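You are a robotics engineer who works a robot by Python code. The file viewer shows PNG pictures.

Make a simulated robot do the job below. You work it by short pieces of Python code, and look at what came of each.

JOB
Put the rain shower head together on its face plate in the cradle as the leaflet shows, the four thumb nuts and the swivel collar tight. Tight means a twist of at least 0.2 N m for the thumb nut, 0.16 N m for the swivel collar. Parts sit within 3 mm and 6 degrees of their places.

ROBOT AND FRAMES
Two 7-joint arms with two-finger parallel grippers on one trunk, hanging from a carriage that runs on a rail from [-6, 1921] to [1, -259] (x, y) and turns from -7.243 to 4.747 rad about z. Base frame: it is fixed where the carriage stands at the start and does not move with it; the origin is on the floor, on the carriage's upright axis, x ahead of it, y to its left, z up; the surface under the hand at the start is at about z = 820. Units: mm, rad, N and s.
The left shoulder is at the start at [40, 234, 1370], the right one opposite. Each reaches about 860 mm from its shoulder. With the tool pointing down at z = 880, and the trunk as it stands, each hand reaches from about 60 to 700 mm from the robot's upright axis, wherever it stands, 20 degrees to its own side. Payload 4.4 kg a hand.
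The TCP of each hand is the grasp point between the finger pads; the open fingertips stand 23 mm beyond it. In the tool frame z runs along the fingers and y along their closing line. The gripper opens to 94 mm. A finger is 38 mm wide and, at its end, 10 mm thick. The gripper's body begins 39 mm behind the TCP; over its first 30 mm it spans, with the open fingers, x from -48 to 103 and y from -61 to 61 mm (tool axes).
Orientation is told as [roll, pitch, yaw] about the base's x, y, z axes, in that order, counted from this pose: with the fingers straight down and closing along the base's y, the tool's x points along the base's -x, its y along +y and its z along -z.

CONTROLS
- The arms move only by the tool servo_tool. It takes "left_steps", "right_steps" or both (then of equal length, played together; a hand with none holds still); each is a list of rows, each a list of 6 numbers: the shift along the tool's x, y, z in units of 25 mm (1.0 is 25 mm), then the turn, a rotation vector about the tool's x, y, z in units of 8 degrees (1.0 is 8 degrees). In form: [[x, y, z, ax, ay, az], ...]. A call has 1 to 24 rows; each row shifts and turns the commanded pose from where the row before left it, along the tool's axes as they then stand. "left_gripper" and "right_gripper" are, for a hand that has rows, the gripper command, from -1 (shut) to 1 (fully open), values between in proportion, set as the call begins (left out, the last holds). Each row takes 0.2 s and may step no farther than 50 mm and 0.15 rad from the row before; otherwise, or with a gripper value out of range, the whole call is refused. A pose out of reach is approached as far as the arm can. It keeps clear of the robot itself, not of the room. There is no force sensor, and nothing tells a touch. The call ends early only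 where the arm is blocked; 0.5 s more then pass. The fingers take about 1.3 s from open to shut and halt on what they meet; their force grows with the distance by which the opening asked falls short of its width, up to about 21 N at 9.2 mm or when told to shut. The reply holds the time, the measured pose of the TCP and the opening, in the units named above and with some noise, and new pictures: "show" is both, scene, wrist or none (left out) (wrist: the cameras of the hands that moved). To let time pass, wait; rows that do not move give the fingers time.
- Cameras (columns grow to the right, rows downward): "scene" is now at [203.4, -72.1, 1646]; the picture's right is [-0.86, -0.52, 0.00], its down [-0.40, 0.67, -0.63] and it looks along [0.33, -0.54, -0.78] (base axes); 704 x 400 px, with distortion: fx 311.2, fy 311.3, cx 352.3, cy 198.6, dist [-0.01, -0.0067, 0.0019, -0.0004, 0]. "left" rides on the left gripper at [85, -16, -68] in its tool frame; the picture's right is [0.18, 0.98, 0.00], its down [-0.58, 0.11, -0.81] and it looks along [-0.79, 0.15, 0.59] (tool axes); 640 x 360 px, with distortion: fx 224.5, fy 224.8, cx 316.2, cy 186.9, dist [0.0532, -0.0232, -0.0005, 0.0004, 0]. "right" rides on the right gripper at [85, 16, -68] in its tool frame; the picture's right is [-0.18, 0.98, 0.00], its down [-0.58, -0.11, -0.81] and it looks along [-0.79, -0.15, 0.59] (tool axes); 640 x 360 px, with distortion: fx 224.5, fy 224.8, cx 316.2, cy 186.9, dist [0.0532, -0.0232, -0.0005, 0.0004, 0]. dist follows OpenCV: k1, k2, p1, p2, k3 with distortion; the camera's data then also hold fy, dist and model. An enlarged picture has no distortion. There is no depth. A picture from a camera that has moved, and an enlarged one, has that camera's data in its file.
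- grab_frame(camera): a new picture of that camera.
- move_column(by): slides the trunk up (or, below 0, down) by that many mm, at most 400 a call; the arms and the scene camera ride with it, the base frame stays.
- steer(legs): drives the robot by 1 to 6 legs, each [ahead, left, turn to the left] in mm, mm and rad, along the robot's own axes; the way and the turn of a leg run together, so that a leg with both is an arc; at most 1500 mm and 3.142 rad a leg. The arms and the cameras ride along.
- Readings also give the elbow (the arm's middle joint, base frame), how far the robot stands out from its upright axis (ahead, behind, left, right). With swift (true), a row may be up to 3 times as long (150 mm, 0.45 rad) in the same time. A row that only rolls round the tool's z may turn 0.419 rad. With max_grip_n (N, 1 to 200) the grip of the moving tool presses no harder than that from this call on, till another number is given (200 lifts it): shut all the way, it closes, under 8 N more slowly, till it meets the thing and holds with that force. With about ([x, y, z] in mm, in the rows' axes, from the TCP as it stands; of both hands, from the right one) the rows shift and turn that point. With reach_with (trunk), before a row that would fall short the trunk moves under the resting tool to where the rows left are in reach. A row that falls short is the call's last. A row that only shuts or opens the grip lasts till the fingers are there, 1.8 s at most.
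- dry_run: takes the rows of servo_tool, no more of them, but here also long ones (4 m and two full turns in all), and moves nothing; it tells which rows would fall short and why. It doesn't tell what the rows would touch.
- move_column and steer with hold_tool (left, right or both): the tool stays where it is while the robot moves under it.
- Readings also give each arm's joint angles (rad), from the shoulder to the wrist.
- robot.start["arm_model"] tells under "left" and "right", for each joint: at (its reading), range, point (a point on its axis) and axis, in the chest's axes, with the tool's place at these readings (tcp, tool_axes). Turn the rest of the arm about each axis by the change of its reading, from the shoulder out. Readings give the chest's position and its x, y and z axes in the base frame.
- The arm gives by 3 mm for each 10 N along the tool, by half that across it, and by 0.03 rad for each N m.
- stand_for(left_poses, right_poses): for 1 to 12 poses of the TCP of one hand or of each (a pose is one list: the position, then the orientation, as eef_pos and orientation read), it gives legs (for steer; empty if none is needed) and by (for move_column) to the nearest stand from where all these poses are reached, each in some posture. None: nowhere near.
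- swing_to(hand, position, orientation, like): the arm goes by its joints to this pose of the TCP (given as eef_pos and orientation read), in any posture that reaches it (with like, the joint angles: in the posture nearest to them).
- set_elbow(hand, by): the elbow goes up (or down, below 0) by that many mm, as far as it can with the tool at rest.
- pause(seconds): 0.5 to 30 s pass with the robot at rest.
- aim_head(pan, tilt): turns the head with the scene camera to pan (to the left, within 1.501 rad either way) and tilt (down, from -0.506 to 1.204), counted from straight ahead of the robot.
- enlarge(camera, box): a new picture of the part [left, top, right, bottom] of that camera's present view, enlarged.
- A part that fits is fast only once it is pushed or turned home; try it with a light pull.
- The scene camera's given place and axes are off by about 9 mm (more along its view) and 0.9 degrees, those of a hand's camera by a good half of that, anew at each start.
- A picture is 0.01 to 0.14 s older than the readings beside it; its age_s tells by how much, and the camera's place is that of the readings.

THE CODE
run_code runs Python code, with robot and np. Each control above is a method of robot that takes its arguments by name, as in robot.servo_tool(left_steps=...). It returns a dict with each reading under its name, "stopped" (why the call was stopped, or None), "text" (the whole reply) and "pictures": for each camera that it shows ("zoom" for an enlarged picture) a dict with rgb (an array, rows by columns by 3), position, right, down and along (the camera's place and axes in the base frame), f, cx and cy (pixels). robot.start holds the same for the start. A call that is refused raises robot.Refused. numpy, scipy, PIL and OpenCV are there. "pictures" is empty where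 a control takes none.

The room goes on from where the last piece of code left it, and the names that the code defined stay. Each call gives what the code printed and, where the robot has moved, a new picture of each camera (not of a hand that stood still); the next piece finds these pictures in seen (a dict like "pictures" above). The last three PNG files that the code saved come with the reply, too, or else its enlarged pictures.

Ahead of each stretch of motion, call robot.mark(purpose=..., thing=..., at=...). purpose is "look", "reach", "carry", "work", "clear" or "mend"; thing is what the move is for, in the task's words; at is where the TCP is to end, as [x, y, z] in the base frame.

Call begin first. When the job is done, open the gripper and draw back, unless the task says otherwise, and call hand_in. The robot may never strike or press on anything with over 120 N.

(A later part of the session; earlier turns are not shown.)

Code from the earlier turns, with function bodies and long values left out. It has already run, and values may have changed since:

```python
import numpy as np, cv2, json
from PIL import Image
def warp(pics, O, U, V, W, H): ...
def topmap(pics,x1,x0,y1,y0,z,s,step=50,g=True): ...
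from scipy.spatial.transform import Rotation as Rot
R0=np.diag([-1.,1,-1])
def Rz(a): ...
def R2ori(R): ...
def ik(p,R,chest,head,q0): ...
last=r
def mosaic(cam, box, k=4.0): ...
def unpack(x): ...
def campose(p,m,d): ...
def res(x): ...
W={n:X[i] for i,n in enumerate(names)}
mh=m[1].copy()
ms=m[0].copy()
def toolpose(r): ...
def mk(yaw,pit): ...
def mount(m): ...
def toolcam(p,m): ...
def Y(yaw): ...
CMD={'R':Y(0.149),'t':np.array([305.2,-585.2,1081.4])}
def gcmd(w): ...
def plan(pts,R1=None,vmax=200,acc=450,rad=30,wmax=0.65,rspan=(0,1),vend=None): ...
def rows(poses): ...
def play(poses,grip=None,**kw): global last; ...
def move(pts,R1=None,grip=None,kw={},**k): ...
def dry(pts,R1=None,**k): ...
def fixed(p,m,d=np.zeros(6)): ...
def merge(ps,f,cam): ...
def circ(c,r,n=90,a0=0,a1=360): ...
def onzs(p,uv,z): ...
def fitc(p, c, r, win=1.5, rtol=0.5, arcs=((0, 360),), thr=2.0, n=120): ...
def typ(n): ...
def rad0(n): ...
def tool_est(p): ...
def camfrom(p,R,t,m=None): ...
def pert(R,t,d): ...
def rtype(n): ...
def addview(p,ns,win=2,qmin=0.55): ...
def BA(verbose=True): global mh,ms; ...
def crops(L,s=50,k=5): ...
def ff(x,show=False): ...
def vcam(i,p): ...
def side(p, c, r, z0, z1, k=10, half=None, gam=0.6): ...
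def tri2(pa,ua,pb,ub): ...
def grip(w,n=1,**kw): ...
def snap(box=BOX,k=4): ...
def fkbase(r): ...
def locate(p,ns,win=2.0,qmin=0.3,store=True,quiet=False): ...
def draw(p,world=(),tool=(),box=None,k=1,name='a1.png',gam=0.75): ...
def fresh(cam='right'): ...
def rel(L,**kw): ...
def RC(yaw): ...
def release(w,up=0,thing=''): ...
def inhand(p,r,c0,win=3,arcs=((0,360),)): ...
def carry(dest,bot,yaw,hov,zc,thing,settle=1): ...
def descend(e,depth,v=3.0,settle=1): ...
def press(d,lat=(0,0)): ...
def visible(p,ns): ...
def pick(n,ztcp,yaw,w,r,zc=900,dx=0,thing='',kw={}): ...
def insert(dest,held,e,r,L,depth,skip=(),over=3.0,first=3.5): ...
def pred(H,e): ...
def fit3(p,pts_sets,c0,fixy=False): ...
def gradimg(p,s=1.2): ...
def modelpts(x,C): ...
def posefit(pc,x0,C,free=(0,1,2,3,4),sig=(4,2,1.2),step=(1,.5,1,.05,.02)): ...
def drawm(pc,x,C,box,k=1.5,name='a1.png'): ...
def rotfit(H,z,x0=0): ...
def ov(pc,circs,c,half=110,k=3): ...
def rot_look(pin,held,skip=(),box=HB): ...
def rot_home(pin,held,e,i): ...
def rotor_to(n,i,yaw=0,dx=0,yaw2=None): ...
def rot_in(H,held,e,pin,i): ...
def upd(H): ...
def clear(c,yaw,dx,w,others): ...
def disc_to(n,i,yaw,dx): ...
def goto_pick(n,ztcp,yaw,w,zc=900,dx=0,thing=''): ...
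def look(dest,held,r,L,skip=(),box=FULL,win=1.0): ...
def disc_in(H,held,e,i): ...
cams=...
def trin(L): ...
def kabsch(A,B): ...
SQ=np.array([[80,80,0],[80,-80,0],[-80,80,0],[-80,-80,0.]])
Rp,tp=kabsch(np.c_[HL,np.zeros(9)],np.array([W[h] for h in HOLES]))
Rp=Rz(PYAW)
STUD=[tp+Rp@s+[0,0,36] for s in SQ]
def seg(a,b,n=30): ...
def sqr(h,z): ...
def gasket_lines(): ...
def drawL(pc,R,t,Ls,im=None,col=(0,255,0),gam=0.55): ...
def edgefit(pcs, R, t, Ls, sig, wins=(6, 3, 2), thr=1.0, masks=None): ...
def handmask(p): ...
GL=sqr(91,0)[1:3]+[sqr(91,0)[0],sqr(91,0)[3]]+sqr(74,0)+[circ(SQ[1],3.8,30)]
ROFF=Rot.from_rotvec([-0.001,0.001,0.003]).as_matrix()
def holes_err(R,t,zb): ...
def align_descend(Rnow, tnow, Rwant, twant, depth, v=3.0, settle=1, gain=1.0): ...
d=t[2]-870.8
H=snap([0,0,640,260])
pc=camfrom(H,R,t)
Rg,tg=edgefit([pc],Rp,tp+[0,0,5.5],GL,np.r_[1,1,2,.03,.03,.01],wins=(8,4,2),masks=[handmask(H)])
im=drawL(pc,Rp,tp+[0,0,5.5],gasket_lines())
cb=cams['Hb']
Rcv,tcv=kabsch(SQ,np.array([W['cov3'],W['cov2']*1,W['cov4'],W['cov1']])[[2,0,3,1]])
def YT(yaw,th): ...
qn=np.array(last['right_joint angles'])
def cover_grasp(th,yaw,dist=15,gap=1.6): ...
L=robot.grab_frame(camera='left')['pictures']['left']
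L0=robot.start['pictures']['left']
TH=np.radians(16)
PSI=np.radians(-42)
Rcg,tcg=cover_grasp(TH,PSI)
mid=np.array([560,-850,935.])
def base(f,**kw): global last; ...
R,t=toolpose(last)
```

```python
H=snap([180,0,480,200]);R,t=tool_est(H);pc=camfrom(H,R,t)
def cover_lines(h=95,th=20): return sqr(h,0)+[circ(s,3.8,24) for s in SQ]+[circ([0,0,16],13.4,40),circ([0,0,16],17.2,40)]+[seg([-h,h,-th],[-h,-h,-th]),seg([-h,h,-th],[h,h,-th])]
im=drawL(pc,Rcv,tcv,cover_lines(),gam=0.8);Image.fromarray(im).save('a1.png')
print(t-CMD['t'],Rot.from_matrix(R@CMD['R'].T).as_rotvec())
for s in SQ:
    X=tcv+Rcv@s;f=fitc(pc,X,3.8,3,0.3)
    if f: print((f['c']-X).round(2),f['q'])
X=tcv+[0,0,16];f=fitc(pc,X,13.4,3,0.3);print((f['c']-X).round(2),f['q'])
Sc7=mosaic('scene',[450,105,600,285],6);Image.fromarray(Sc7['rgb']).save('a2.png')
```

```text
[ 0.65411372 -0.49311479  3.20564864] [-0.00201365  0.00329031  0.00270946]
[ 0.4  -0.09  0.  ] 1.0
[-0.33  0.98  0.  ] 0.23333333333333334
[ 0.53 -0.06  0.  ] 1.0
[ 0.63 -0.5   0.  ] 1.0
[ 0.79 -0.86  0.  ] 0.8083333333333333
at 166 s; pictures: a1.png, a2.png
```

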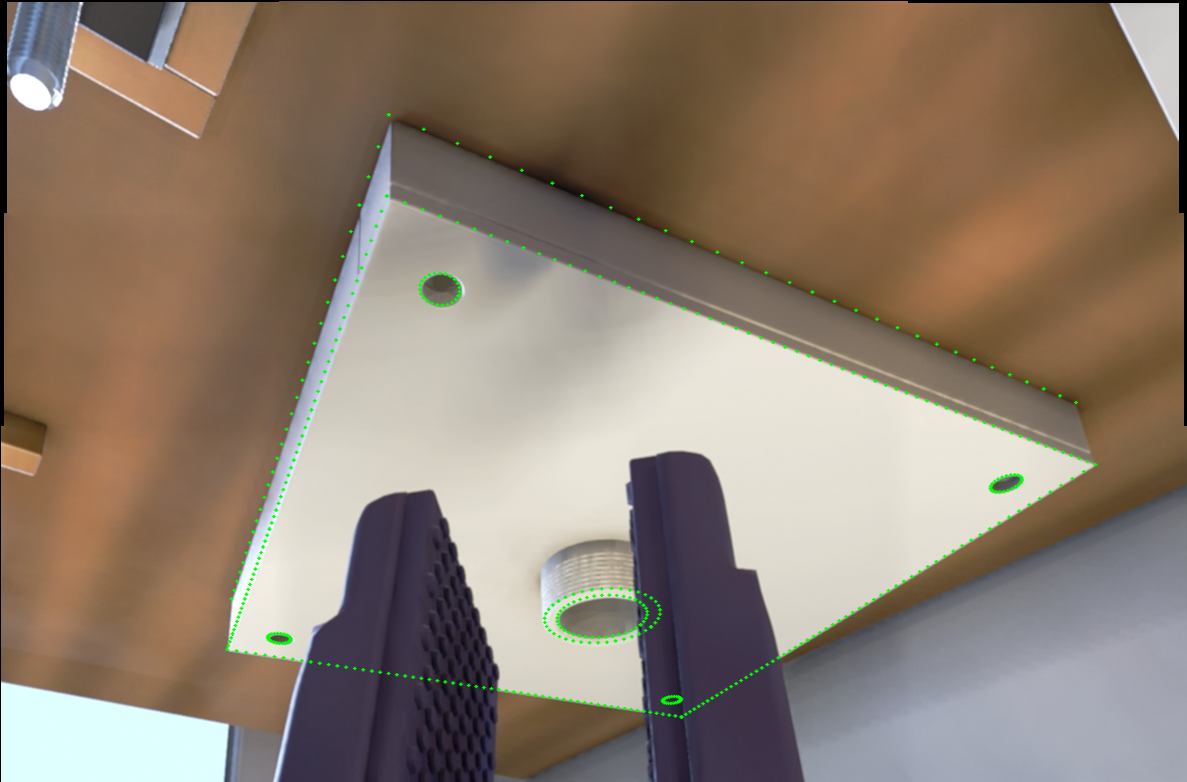

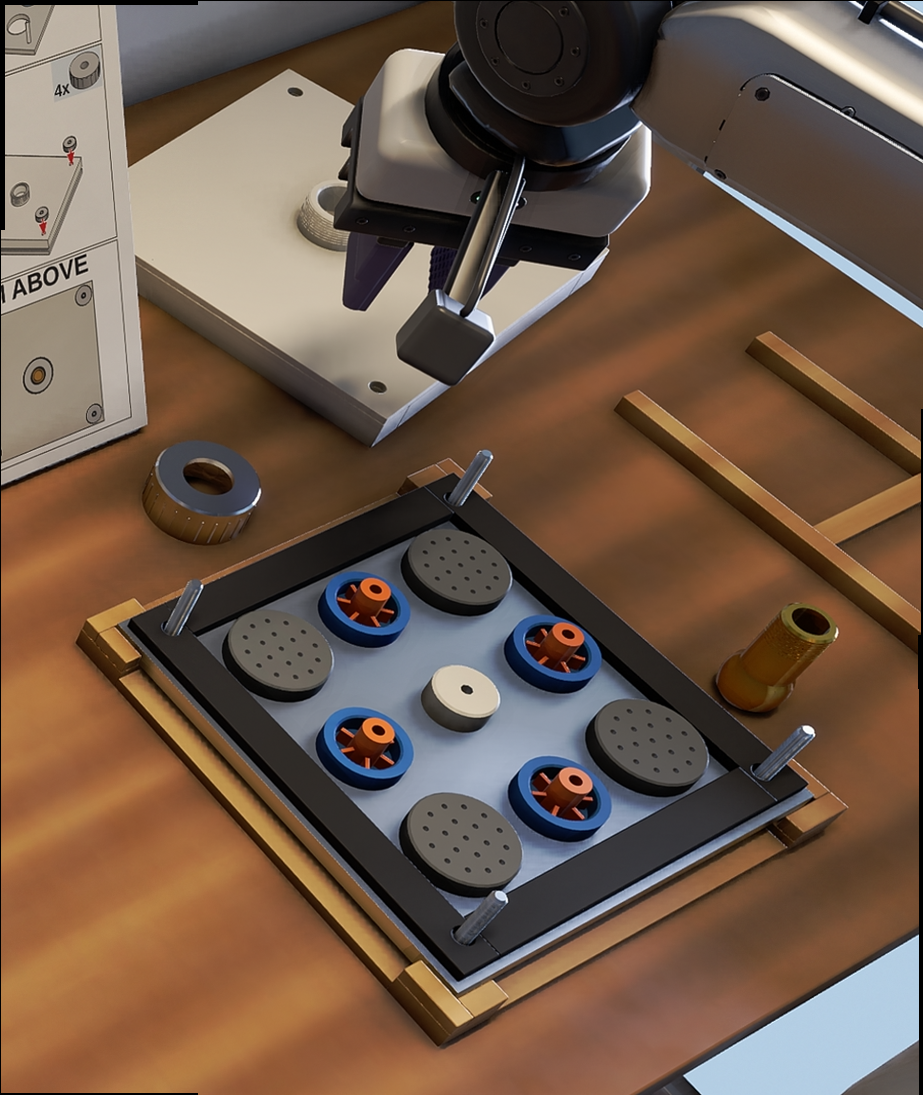

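```python
OFF=np.array([0.1,-0.2,2.8]);ROFF=Rot.from_rotvec([-0.002,0.003,0.0027]).as_matrix()
g=tcg-OFF+[0,0,0.3];fw=np.array([np.cos(PSI),np.sin(PSI),0])
path=[g+[0,0,42]-fw*8,g];print(dry(path,ROFF.T@Rcg))
ps=plan(path,ROFF.T@Rcg,vmax=130,rad=22);play(ps+[ps[-1]],54)
H=snap([64,60,576,260]);R,t=tool_est(H);pc=camfrom(H,R,t)
im=drawL(pc,Rcv,tcv,cover_lines(),gam=0.8);Image.fromarray(cv2.resize(im,None,fx=.75,fy=.75,interpolation=cv2.INTER_AREA)).save('a1.png')
X=tcv+[0,0,16];f=fitc(pc,X,13.4,3,0.3);print((f['c']-X).round(2),f['q'],f['r']);print('corner z',(t+R@[19,0,23])[2],'boss in tool',R.T@(f['c']-t))
```

```text
every row is in reach
t 167.7 pos [655.6, -942.3, 868.7] err [-0.5 -0.2  2.8] [-2.  5.  4.] w 54.3 q [-0.26  1.3   0.32  0.59  1.3  -1.11  0.28] 
[-0.09  0.5   0.  ] 0.4166666666666667 13.291981442289908
corner z 840.6956409418817 boss in tool [ 0.5381686  -0.02612842 12.88915129]
at 168 s; pictures: scene, right, a1.png
```

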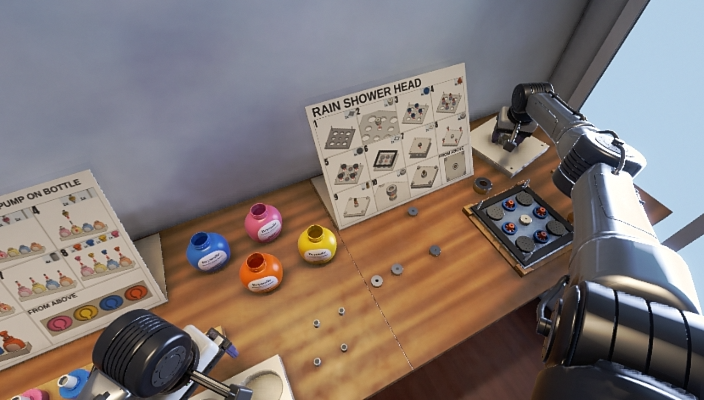

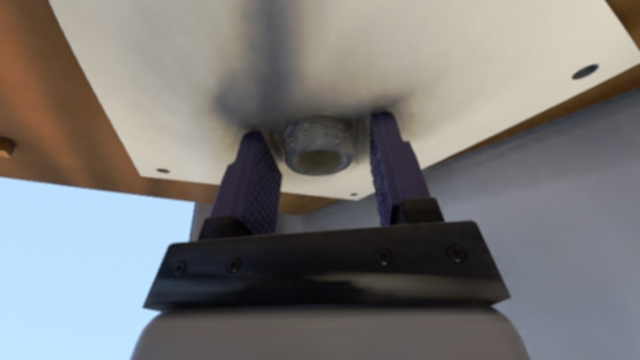

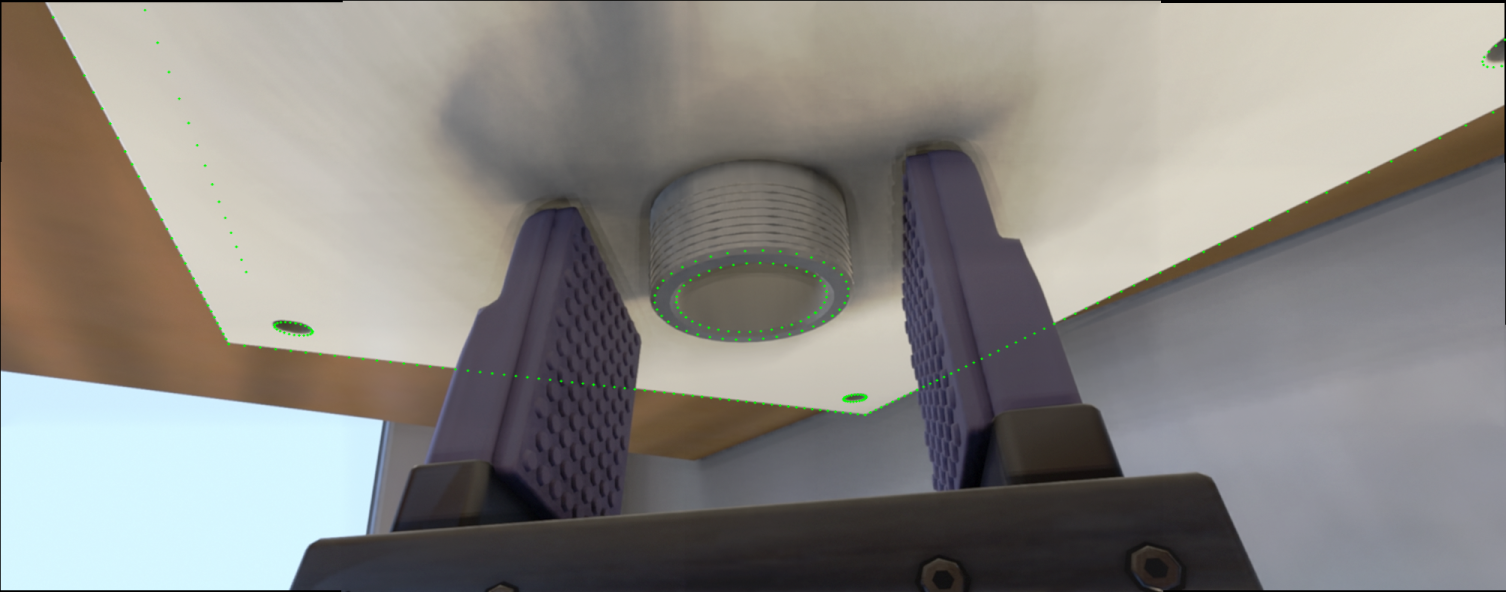

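```python
grip(0)
CB=[0,0,640,240]
def cmask(p):
    def m(uv):
        u=(uv[:,0]-p['cx'])/p['f']*224.5+316.2;v=(uv[:,1]-p['cy'])/p['f']*224.5+186.9
        return ~((v>112)&(((u>215)&(u<295))|((u>355)&(u<425))))
    return m
CL=sqr(95,0)+[circ(s,3.8,24) for s in SQ]
G=snap(CB);R,t=tool_est(G);pt=toolcam(G,mh)
Rin,tin=edgefit([pt],R.T@Rcv,R.T@(tcv-t),CL,np.r_[2,2,2,.01,.01,.01],wins=(8,4,2),masks=[cmask(G)])
print(tin,Rot.from_matrix(R@Rin).as_euler('xyz'),t+R@tin-tcv)
Rw=Rp@Rin.T;tw=np.r_[tp[:2],873.55+20+12]-Rw@tin
robot.mark(purpose='carry',thing='back cover',at=[float(a) for a in tw-[0,0,42]])
zc=tw[2]+8-OFF[2];s=CMD['t']
path=[np.r_[s[:2]-fw[:2]*4,zc],[505,s[1]+6,zc],np.r_[tw[:2]-OFF[:2],zc],tw-OFF]
ps=plan(path,ROFF.T@Rw,rspan=(0.2,0.8),rad=40,vmax=150,acc=300)
print(len(ps),robot.dry_run(right_steps=rows(ps)[:24])['text'])
cm=1e9
for R_,t_ in ps:
    X=np.vstack(sqr(95,-20))@(R_@Rin).T+t_+R_@tin;lx=597+(X[:,2]-820)*0.61
    cm=min(cm,np.hypot(np.maximum(lx-X[:,0],0),np.maximum(-790-X[:,1],0)).min())
print('leaflet clearance',cm);assert cm>20
play(ps+[ps[-1]]*3)
H=snap(CB);R,t=tool_est(H);pt=toolcam(H,mh)
Rin,tin=edgefit([pt],Rin,tin,CL,np.r_[2,2,2,.02,.02,.02],wins=(10,4,2),masks=[cmask(H)])
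print(holes_err(R,t,-20).round(2))
im=drawL(pt,Rin,tin,CL,gam=0.8);Image.fromarray(cv2.resize(im,None,fx=.55,fy=.55,interpolation=cv2.INTER_AREA)).save('a1.png')
Sc8=mosaic('scene',[400,140,620,300],6);Image.fromarray(drawL(fixed(Sc8,ms),R@Rin,t+R@tin,[circ(s,3.8,10) for s in SQ],gam=0.9)).save('a2.png')
```

```text
t 168.6 pos [656.1, -942.1, 868.8] err [0.  0.  2.9] [-0.  3.  5.] w 35.6 q [-0.26  1.3   0.32  0.59  1.3  -1.11  0.28] 
edgefit n [184] inl 0.97 d [ 0.96  0.92 -0.07 -1.26 -2.16 -0.73]
[ 5.7183222   0.10741865 28.36950966] [-0.00114055 -0.00209651  0.20609846] [-0.08279339  1.31239726 -0.1980806 ]
15 every row is in reach
leaflet clearance 38.972361747241166
t 172.3 pos [410.6, -776.9, 934.3] err [-0.9 -0.9  2.7] [-2.  2.  3.] w 35.6 q [-0.87  0.52  1.28  2.14  0.86 -1.8   0.94] 
edgefit n [183] inl 0.86 d [-0.03 -0.18  0.08 -1.07  0.69 -1.2 ]
[[-0.28  0.35 12.32]
 [-0.08  0.35 12.04]
 [-0.28  0.15 12.17]
 [-0.08  0.15 11.89]]
at 172 s; pictures: scene, right, a1.png, a2.png
```

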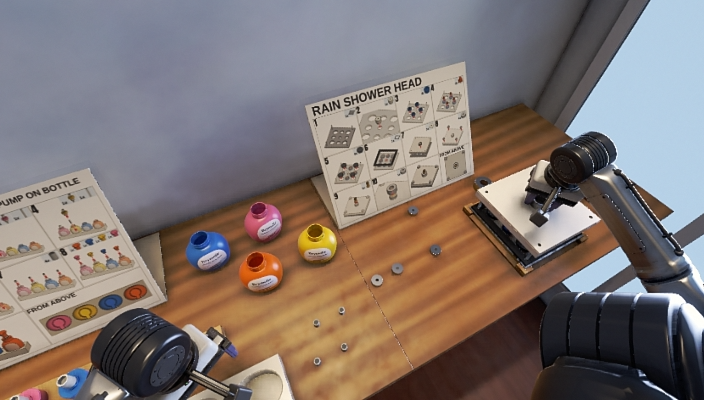

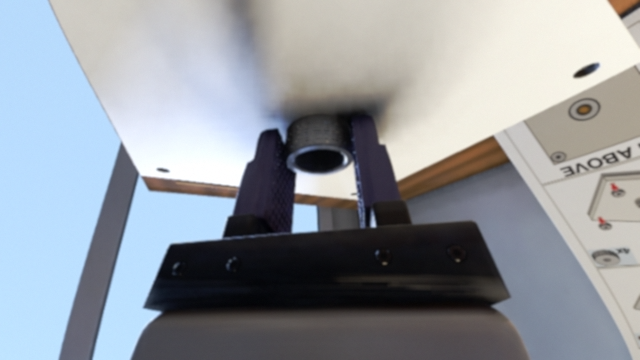

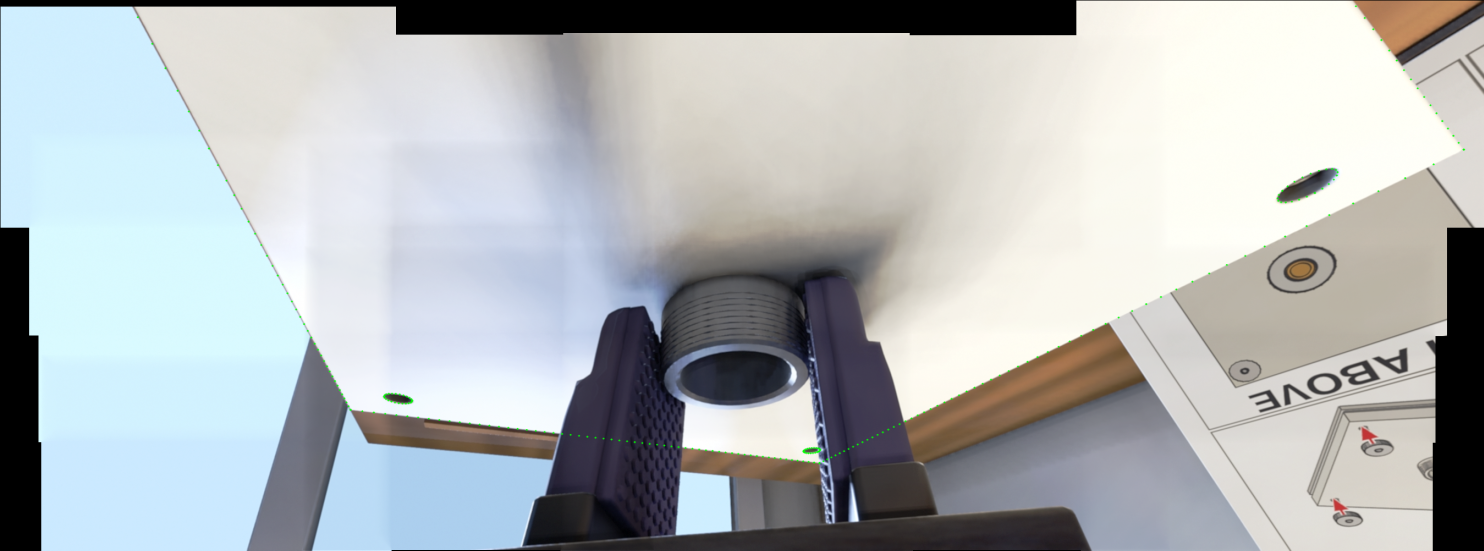

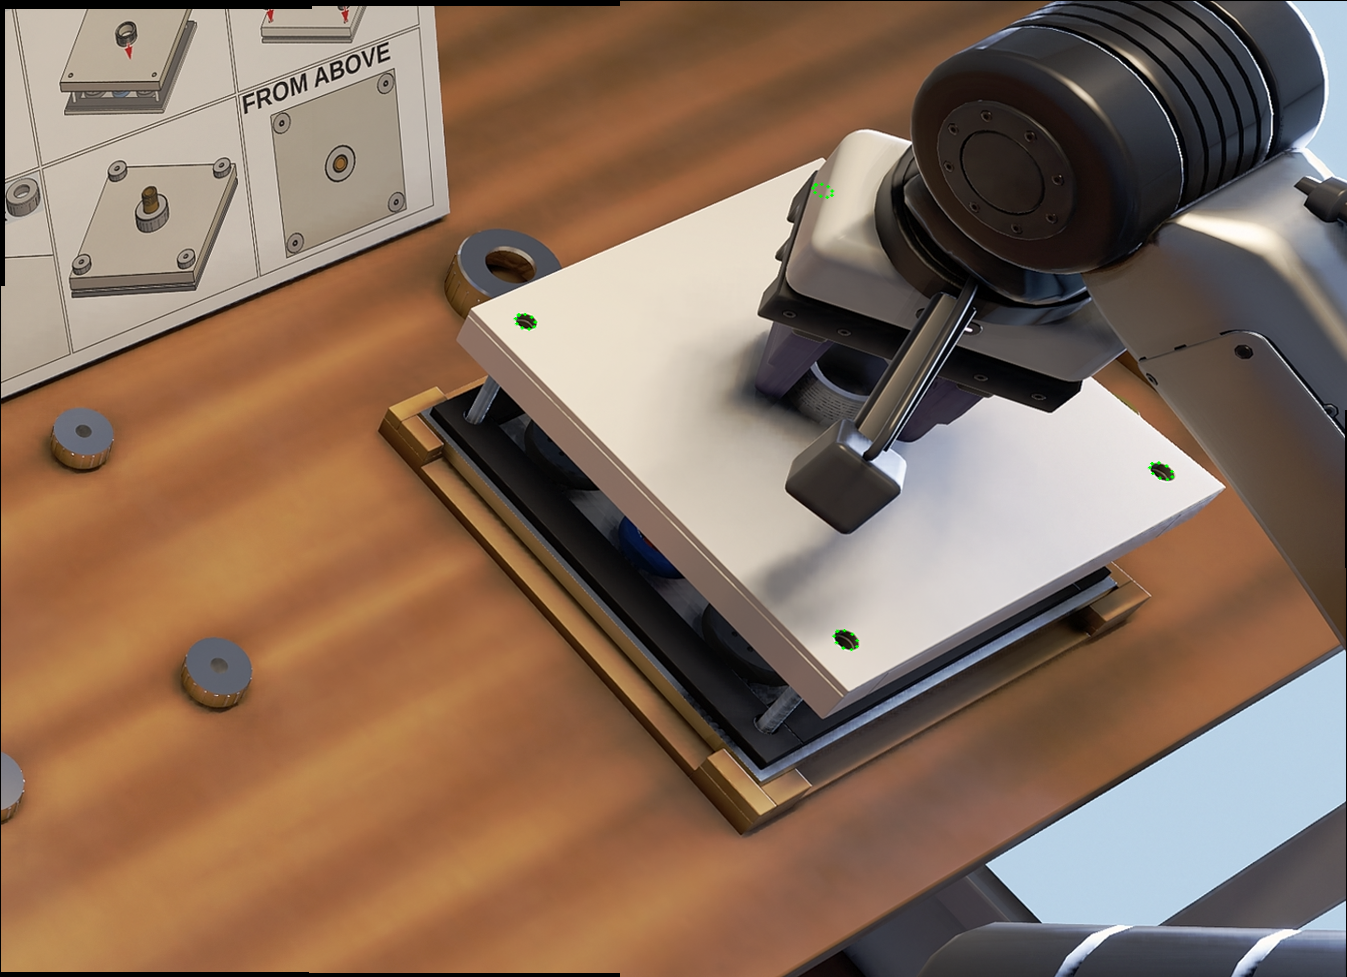

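```python
c7,c8=fixed(Sc7,ms),fixed(Sc8,ms)
WL=[circ(W['pc%d'%i],17,40) for i in(2,4,6,8)]+[circ(s,2,16) for s in STUD]+[circ(W['pc%d'%i]+[0,0,9],6,20) for i in(2,4,6,8)]
WLc=[L-tp for L in WL]
Ra,ta=edgefit([c7],np.eye(3),tp,WLc,np.r_[2,2,1,.002,.002,.002],wins=(6,3,2));print('world seen shifted by',ta-tp)
def shift(pa,pb,X,s=14):
    # apparent shift (mm, on the level of X) of the patch round X from picture a to b
    O=X+[s,s,0];k=6;A=warp([pa],O,np.array([0,-1/k,0]),np.array([-1/k,0,0]),2*s*k,2*s*k);B=warp([pb],O,np.array([0,-1/k,0]),np.array([-1/k,0,0]),2*s*k,2*s*k)
    M=np.eye(2,3,dtype=np.float32);cc,M=cv2.findTransformECC(cv2.cvtColor(A,cv2.COLOR_RGB2GRAY).astype(np.float32),cv2.cvtColor(B,cv2.COLOR_RGB2GRAY).astype(np.float32),M,cv2.MOTION_TRANSLATION)
    return np.array([-M[1,2]/k,-M[0,2]/k]).round(2),round(cc,2)
for X in (tp+[-98,98,-2],tp+[98,98,-2],tp+[-98,-98,-2]): print(shift(c7,c8,X,12))
Rc,tc=edgefit([c8],R@Rin,t+R@tin,[circ(SQ[i],3.8,24) for i in(0,2,3)]+sqr(95,0)[2:],np.r_[2,2,.4,.002,.002,.005],wins=(5,3,2));print(tc-tp,Rot.from_matrix(Rc).as_euler('xyz'))
print(R.T@Rc@np.eye(3) is None,(t+R@tin-tp),Rot.from_matrix(R@Rin).as_euler('xyz'),Rot.from_matrix(Ra).as_euler('xyz'))
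```

```text
edgefit n [286] inl 0.94 d [ 0.16  0.14  1.23 -0.58  0.7   0.01]
world seen shifted by [0.16155086 0.14082745 1.23014782]
(array([-0.32,  0.3 ], dtype=float32), 0.99)
(array([-0.3 ,  0.36], dtype=float32), 0.98)
(array([-0.39,  0.51], dtype=float32), 0.78)
edgefit n [192] inl 0.99 d [-0.14 -0.25 -0.1   0.21  1.51 -2.16]
[-3.39166015e-01 -4.15649655e-02  6.80087324e+01] [0.00195232 0.00060063 0.00198109]
False [-0.20140818  0.21327474 68.10461684] [ 0.0017411  -0.00091317  0.00413676] [-5.78119284e-04  6.98624751e-04  1.19699366e-05]
at 172 s; pictures: none, as the robot has not moved
```

```python
descend(np.array([-0.45,0.45,12.1]),4.0,v=3.2)
H=snap(CB);R,t=tool_est(H);pt=toolcam(H,mh);Rin0=Rin.copy()
Rin,tin=edgefit([pt],Rin,tin,CL,np.r_[2,2,2,.03,.03,.02],wins=(14,6,2),masks=[cmask(H)])
print(holes_err(R,t,-20).round(2))
im=drawL(pt,Rin,tin,CL,gam=0.8);Image.fromarray(cv2.resize(im,None,fx=.4,fy=.4,interpolation=cv2.INTER_AREA)).save('a1.png')
```

```text
t 173.8 pos [411.6, -777.0, 918.4] err [-0.4 -0.6  2.9] [-0.  3.  2.] w 35.6 q [-0.86  0.51  1.25  2.12  0.83 -1.77  0.93] 
edgefit n [182] inl 0.93 d [ 0.03  0.21  0.04  1.21 -0.53  1.2 ]
[[ 0.32 -1.49 -4.46]
 [ 0.26 -1.49 -4.67]
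 [ 0.32 -1.43 -4.39]
 [ 0.26 -1.43 -4.6 ]]
at 174 s; pictures: scene, right, a1.png
```

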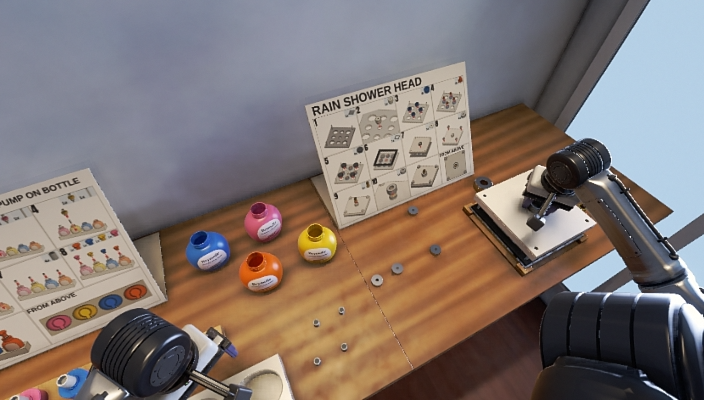

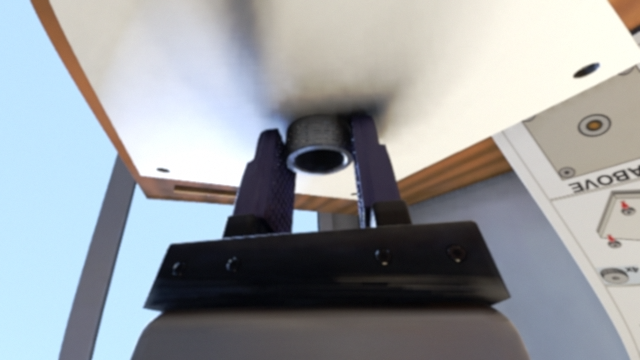

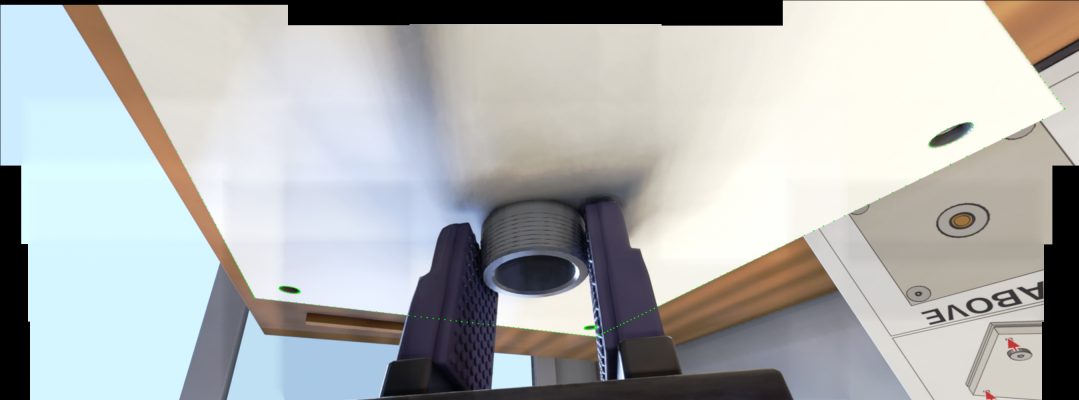

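```python
rel([[0,0.3,-z] for z in (3,8,13.5,19,23,26,27.8,27.8)])
H=snap(CB);R,t=tool_est(H);pt=toolcam(H,mh)
Rin,tin=edgefit([pt],Rin,tin,CL,np.r_[2,2,2,.03,.03,.02],wins=(14,6,2),masks=[cmask(H)])
print(holes_err(R,t,-20).round(2))
Sc9=mosaic('scene',[455,165,600,285],6);Image.fromarray(Sc9['rgb']).save('a2.png')
```

```text
t 175.5 pos [412.5, -776.6, 891.9] err [ 0.5 -0.5  4.2] [-2.  3.  5.] w 35.6 q [-0.86  0.48  1.18  2.09  0.79 -1.7   0.92] 
edgefit n [181] inl 0.9 d [-0.01 -0.02 -0.04  1.04 -2.52  0.62]
[[  0.9   -0.35 -30.39]
 [  0.87  -0.34 -29.93]
 [  0.9   -0.32 -30.77]
 [  0.87  -0.32 -30.31]]
at 176 s; pictures: scene, right, a2.png
```

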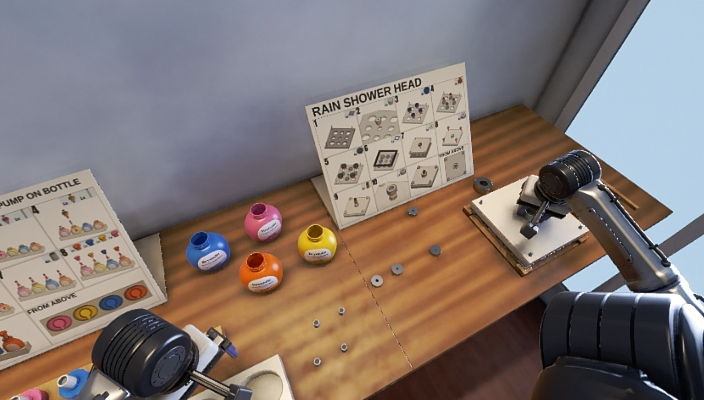

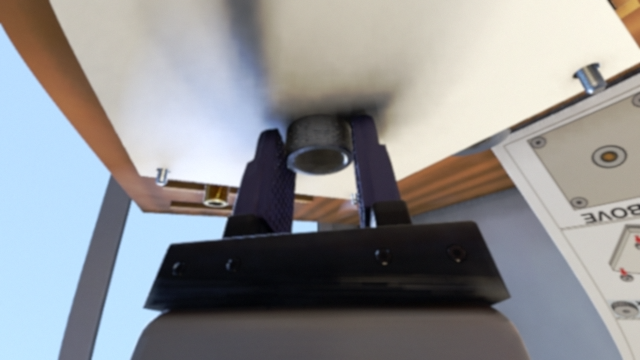

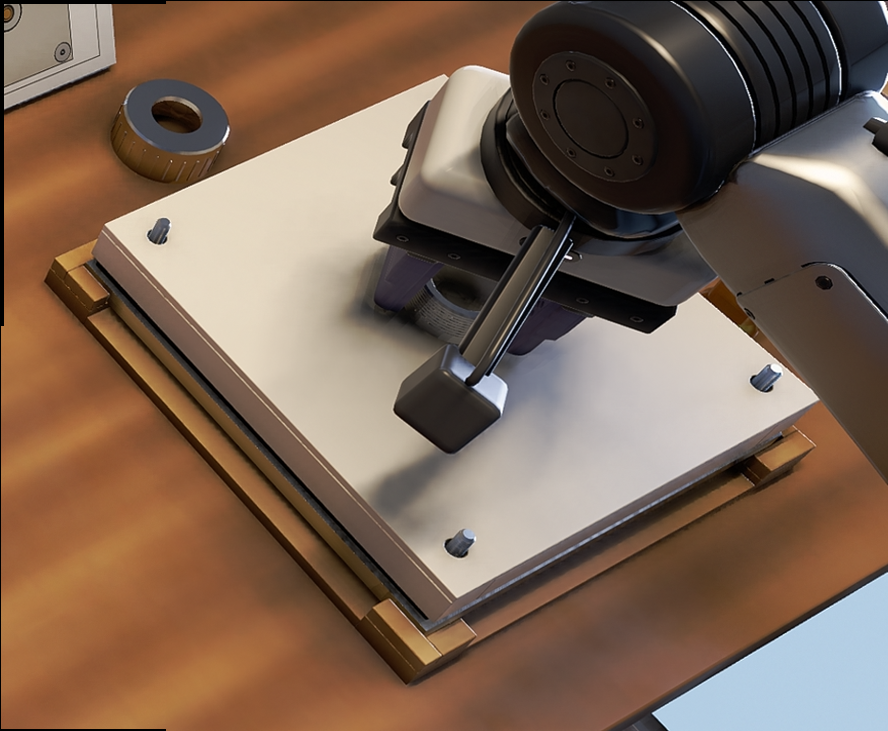

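```python
release(48,1.0,'back cover')
robot.mark(purpose='reach',thing='thumb nut',at=[566,-553,848])
move([np.r_[CMD['t'][:2],932],[470,-700,932]],ROFF.T@YT(-0.35,0.12),rspan=(0.25,1),rad=25)
base(robot.move_column,by=183,hold_tool='right')
R,t=toolpose(last);print(t-CMD['t'],Rot.from_matrix(R@CMD['R'].T).as_rotvec())
for rw in ([0,0,0.02,0,0,2.9],[0.01,0.01,0.02,0,0,2.9],[0,0,0,0,0,2.9]):
    try: print(robot.dry_run(right_steps=[rw])['text'])
    except robot.Refused as ex: print('refused',ex)
Sc10=mosaic('scene',[370,130,560,290],6);Image.fromarray(Sc10['rgb']).save('a2.png')
```

```text
t 176.9 pos [412.3, -776.2, 891.4] err [ 0.3 -0.1  2.7] [-2.  3.  5.] w 48.6 q [-0.86  0.48  1.18  2.09  0.79 -1.7   0.92] 
t 178.7 pos [470.7, -700.7, 934.5] err [ 0.7 -0.7  2.5] [-3. -1.  1.] w 48.6 q [-0.84  0.73  1.12  2.11  1.07 -1.8   0.64] 
stop None t 181.9 moved [-0.1  0.5 -1.6] [-0. -1. -4.] xyh [-0.4, -253.5, 0.557] chest [1.7, -256.5, 1370.0] left [390.2, -30.3, 1107.3] q [-0.74, 0.616, 0.716, 1.827, 0.808, -1.396, 0.541] elbow [125.8, -727.0, 1136.2]
[ 0.6 -0.2  0.9] [-0.00372589 -0.00168338 -0.00330727]
every row is in reach
every row is in reach
every row is in reach
at 182 s; pictures: scene, right, left, a2.png
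```

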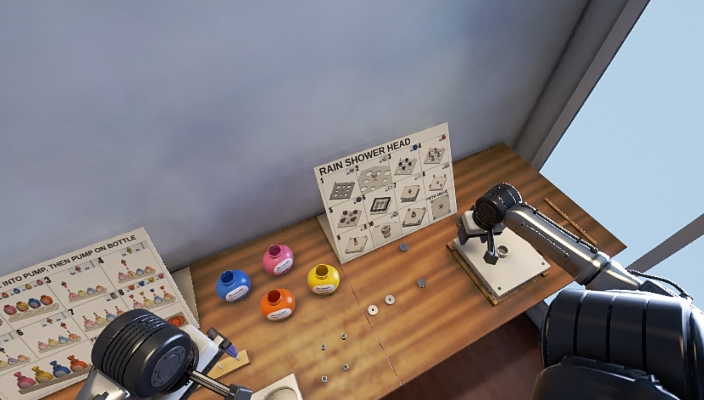

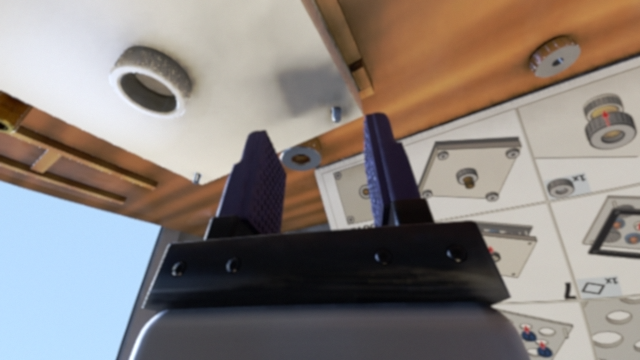

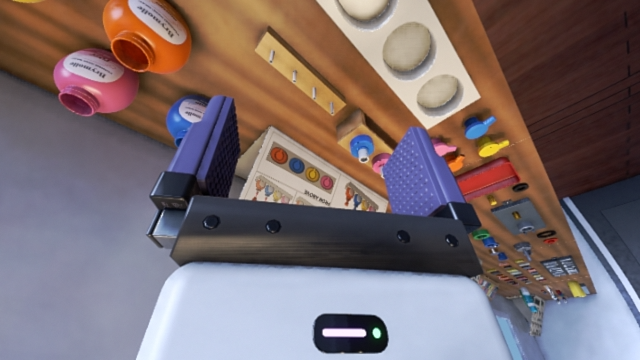

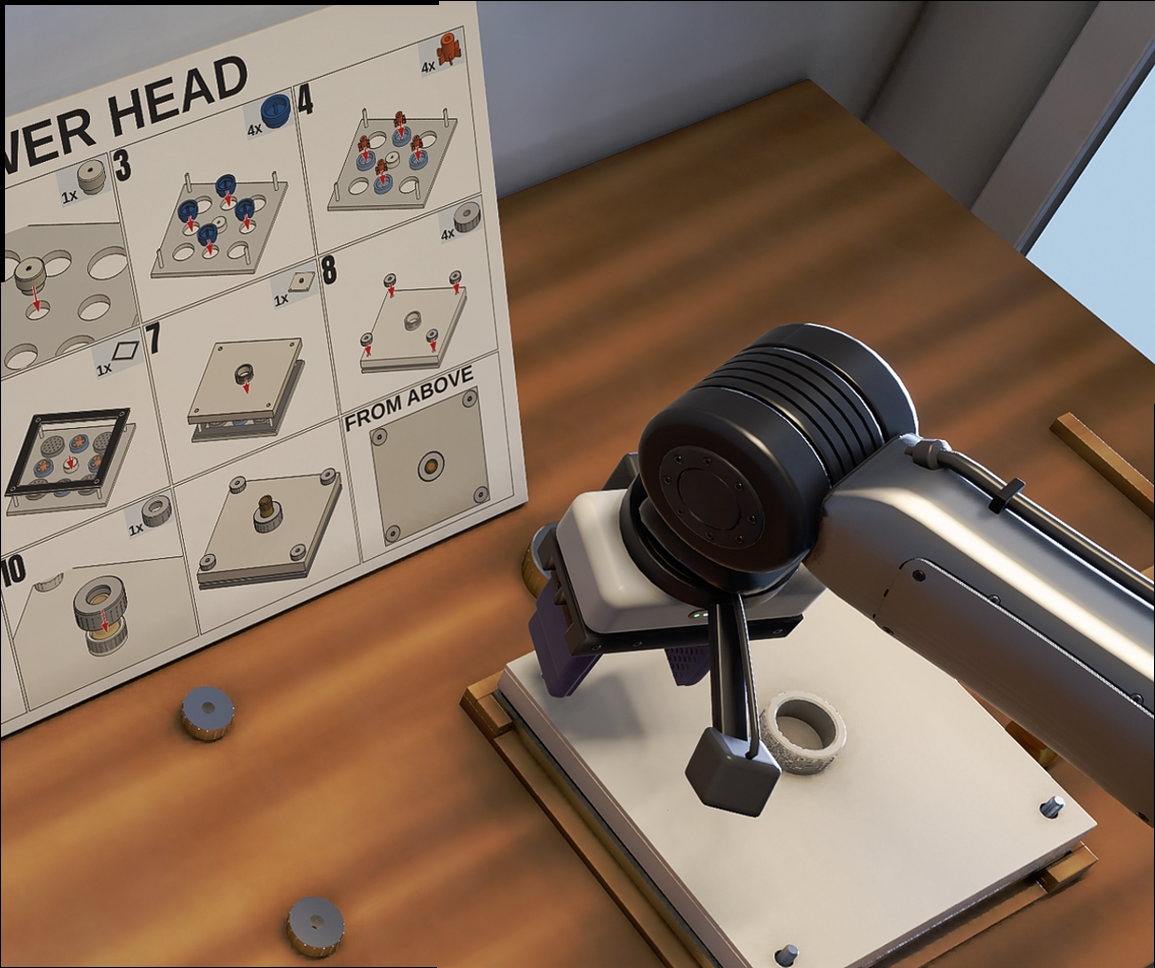

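```python
H=snap([40,0,420,200]);R,t=tool_est(H);pc=camfrom(H,R,t)
CT=tp+[0,0,26];CR=Rp.copy()
COV=sqr(95,0)+[circ([0,0,16],13.4,50)]+[circ(s+[0,0,10],2,12) for s in SQ]
def fmask(p,w):
    def m(uv):
        u=(uv[:,0]-p['cx'])/p['f']*224.5+316.2;v=(uv[:,1]-p['cy'])/p['f']*224.5+186.9
        return ~(((v>108)&(abs(u-316)<w*1.15+42+(v-108)*0.22))|((v>240-(u-168)*0.07)&(u>140)&(u<520)))
    return m
Ra,ta=edgefit([pc],CR,CT,COV[:5],np.r_[2,2,2,.004,.004,.006],wins=(8,4,2),masks=[fmask(H,20)])
for i in (0,1):
    X=np.r_[STUD[i][:2],ta[2]+10];f=fitc(pc,X,1.96,2,0.1);print(i,(f['c']-(ta+Ra@(SQ[i]+[0,0,10]))).round(2),(f['c']-STUD[i]).round(2),f['q'])
print(ta-CT)
OFF=np.array([0.3,-0.2,1.5]);ROFF=Rot.from_rotvec([-0.003,0,0]).as_matrix()
NUTS=['nut1','nut2','nut3','nut4'];TABLE=list(NUTS);OPEN=[];PLACED=[]
g=np.r_[W['nut4'][:2],847.5]-OFF
robot.mark(purpose='reach',thing='thumb nut',at=[float(a) for a in g])
ps=plan([np.r_[g[:2]-[8,0],915],g],RC(0.1),rspan=(0,0.7),rad=30);play(ps+[ps[-1]],42)
G=snap([236,90,396,180]);R,t=tool_est(G);ex=R.T@(W['nut4']-t);f=fitc(toolcam(G,mh),ex,12.5,3,0.3);print(ex.round(2),f['c'].round(2),f['r'],f['q'])
G['R'],G['t']=R,t;draw(G,[],[(f['c'],12.5)])
```

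```text
edgefit n [128] inl 0.99 d [ 1.27 -0.12 -1.1   0.98 -1.24 -2.12]
0 [-0.12  0.05 -0.18] [ 1.31 -0.25 -1.1 ] 0.9
1 [ 0.21  1.12 -0.02] [ 1.3   0.83 -1.1 ] 0.325
[ 1.27161428 -0.11584314 -1.09726815]
t 184.1 pos [566.4, -552.1, 848.0] err [0.9 0.6 2. ] [-2.  2.  3.] w 42.5 q [-0.22  0.74  0.1   1.5   0.77 -1.38  0.33] 
[ 0.33 -1.26 15.32] [ 0.22 -0.86 15.32] 12.602791283103533 1.0
at 184 s; pictures: scene, right, a1.png
```

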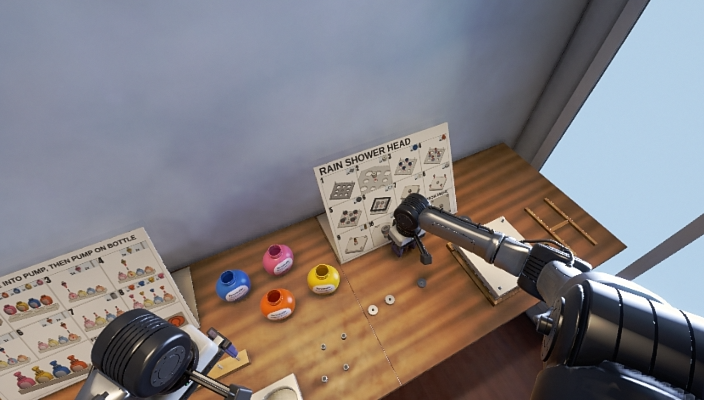

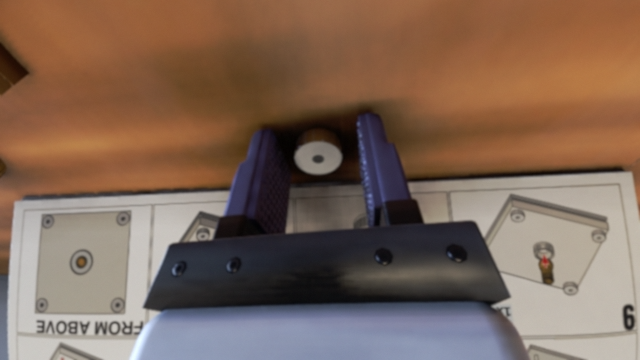

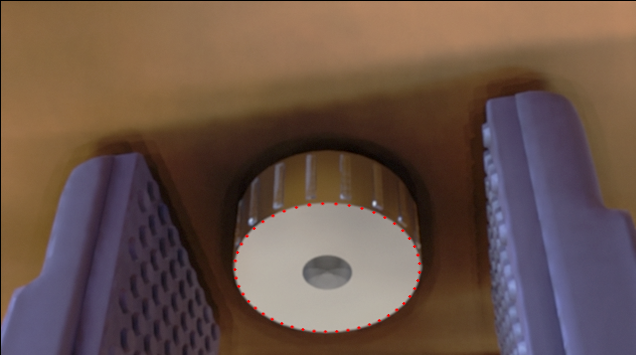

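```python
grip(0)
def nutfit(p,c0,win=1.5):
    f=fitc(toolcam(p,mh),c0,12.5,win,0.3,arcs=((-65,50),(130,235)));return f
G=snap([236,90,396,180]);R,t=tool_est(G);ex=R.T@(W['nut4']-t);f=nutfit(G,np.r_[ex[0],0,(ex[2]+15.32)/2]);held=f['c'];print(held.round(2),f['r'],f['q'])
NL=13.0;YAW=2.9
tt=STUD[0]+[0.6,0,15]-Y(YAW)@(held+[0,0,NL])-OFF
robot.mark(purpose='carry',thing='thumb nut',at=[float(a) for a in tt-[0,0,16]])
s=CMD['t']
ps=plan([np.r_[s[:2]-[10,0],935],np.r_[tt[:2],940],tt],RC(YAW),rspan=(0.18,0.88),rad=22,wmax=1.4)
print(len(ps),robot.dry_run(right_steps=rows(ps)[:24])['text'])
play(ps+[ps[-1]]*3,swift=True)
print([l for l in last['text'].split('\n') if 'allow' in l])
H=snap([40,0,600,235]);R,t=tool_est(H);H['R'],H['t']=R,t;pc=camfrom(H,R,t)
f=nutfit(H,held);print(f['c'].round(2),f['r'],f['q'])
im=drawL(pc,CR,CT,COV,gam=0.8);Image.fromarray(cv2.resize(im,None,fx=.7,fy=.7,interpolation=cv2.INTER_AREA)).save('a1.png')
```

```text
t 185.0 pos [565.0, -552.5, 847.4] err [-0.5  0.2  1.4] [-2.  2.  3.] w 23.9 q [-0.22  0.74  0.1   1.5   0.77 -1.38  0.33] 
[ 0.27  0.1  15.4 ] 12.54159242403377 0.9459459459459459
14 every row is in reach
t 188.5 pos [492.9, -698.4, 918.5] err [ 0.1 -1.1  3. ] [-1.  4.  0.] w 23.9 q [-0.92  0.99  0.49  1.68  1.14 -1.14 -2.53] 
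["right joints allow a turn about the tool's z of: [6.283, -0.524]"]
[ 0.35  0.1  15.4 ] 12.410310472640747 0.918918918918919
at 189 s; pictures: scene, right, a1.png
```

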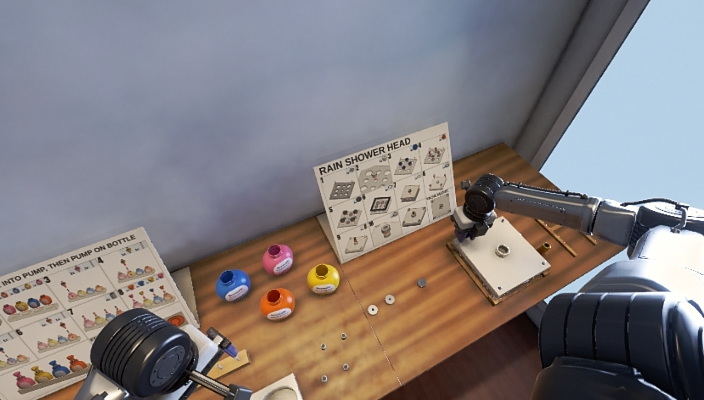

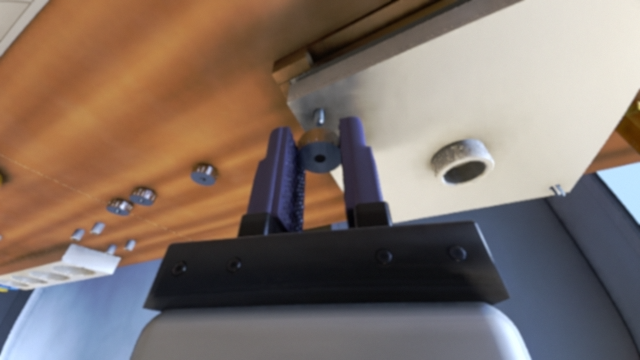

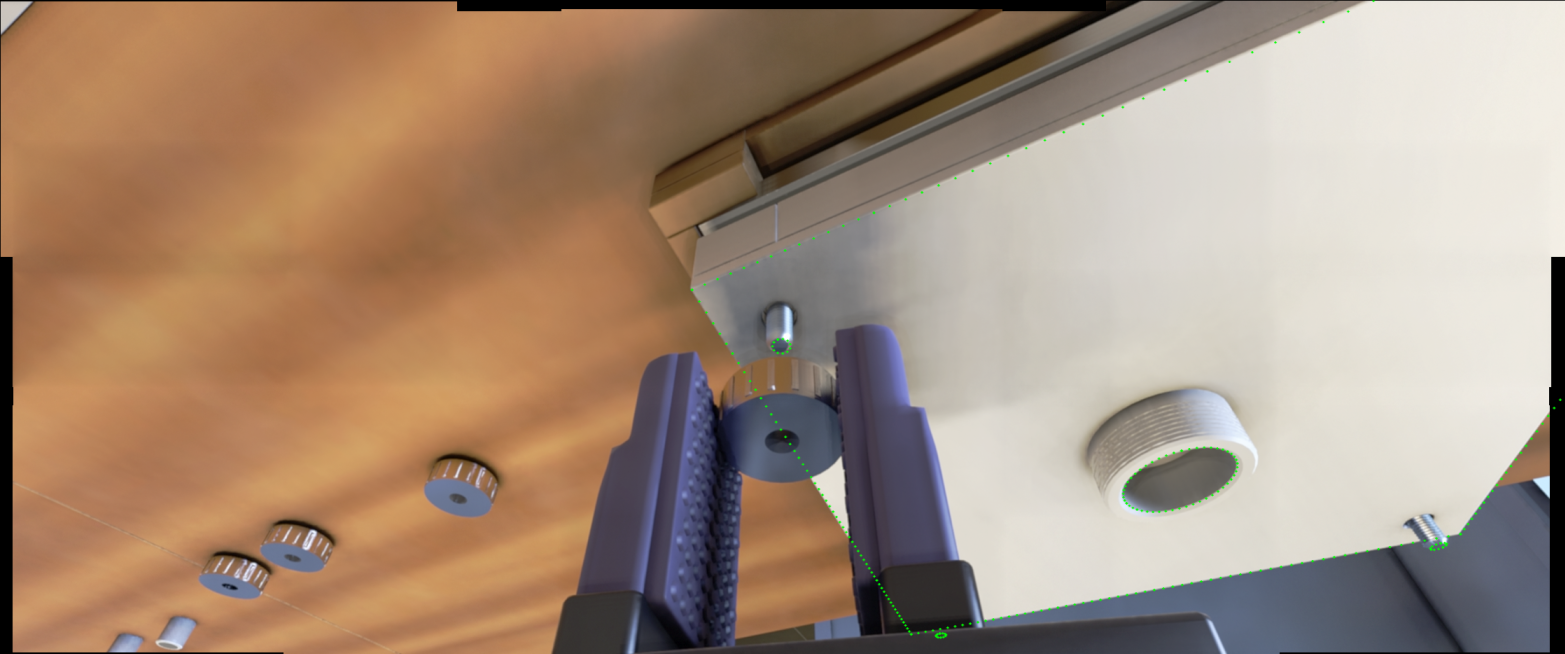

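```python
def cover_loc(H,w=24,wins=(10,4,2)):
    # tool pose from the cover's edges (cover taken as fixed)
    R,t=tool_est(H);pc=camfrom(H,R,t)
    Ls=[L@CR.T+CT-t for L in COV[:5]]
    Ra,ta=edgefit([pc],np.eye(3),t,Ls,np.r_[1.5,1.5,1,.002,.002,.004],wins=wins,masks=[fmask(H,w)])
    R2=Ra.T@R;t2=t+Ra.T@(t-ta);H['R'],H['t']=R2,t2
    print('off',(t2-H['cmd']['t']).round(2),(Rot.from_matrix(R2@H['cmd']['R'].T).as_rotvec()*1e3).round(1));return R2,t2
def stud_see(H,i):
    pc=camfrom(H,H['R'],H['t']);f=fitc(pc,STUD[i],1.96,1.2,0.1);print('stud',(f['c']-STUD[i]).round(2),round(f['q'],2));return f['c'] if f['q']>0.6 else STUD[i]
R,t=cover_loc(H);S=stud_see(H,0);held=np.array([0.3,0.05,15.4])
e=t+R@(held+[0,0,NL])-S;print(e)
descend(e,1.5,v=3.5)
H=snap([40,0,600,235]);R,t=cover_loc(H);f=nutfit(H,held);print(f['c'].round(2),f['r'],f['q']);print('bottom-stud',(t+R@(f['c']+[0,0,NL])-S).round(2))
draw(H,[(S,3),(S-[0,0,10],3.8)],[(held,12.5)],box=[270,95,370,185],k=1.5,gam=0.6)
```

```text
edgefit n [149] inl 0.92 d [ 0.83  0.17  0.55  2.3  -0.45 -1.74]
off [-0.49 -0.68  2.37] [-3.7  4.8  0.9]
stud [-0.06 -0.12  0.  ] 1.0
[-0.21894173 -0.33676298 15.87036937]
t 190.0 pos [493.4, -696.8, 898.9] err [0.4 0.2 0.8] [-2.  7.  0.] w 23.9 q [-0.86  0.99  0.42  1.63  1.13 -1.11 -2.54] 
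edgefit n [100] inl 0.89 d [ 0.54 -0.04  0.08  3.19  2.39  0.02]
off [ 0.15 -0.4   1.6 ] [-4.9  4.7 -0.6]
[ 0.36  0.1  15.4 ] 12.4816728532768 0.9324324324324325
bottom-stud [ 0.69  0.18 -2.27]
at 190 s; pictures: scene, right, a1.png
```

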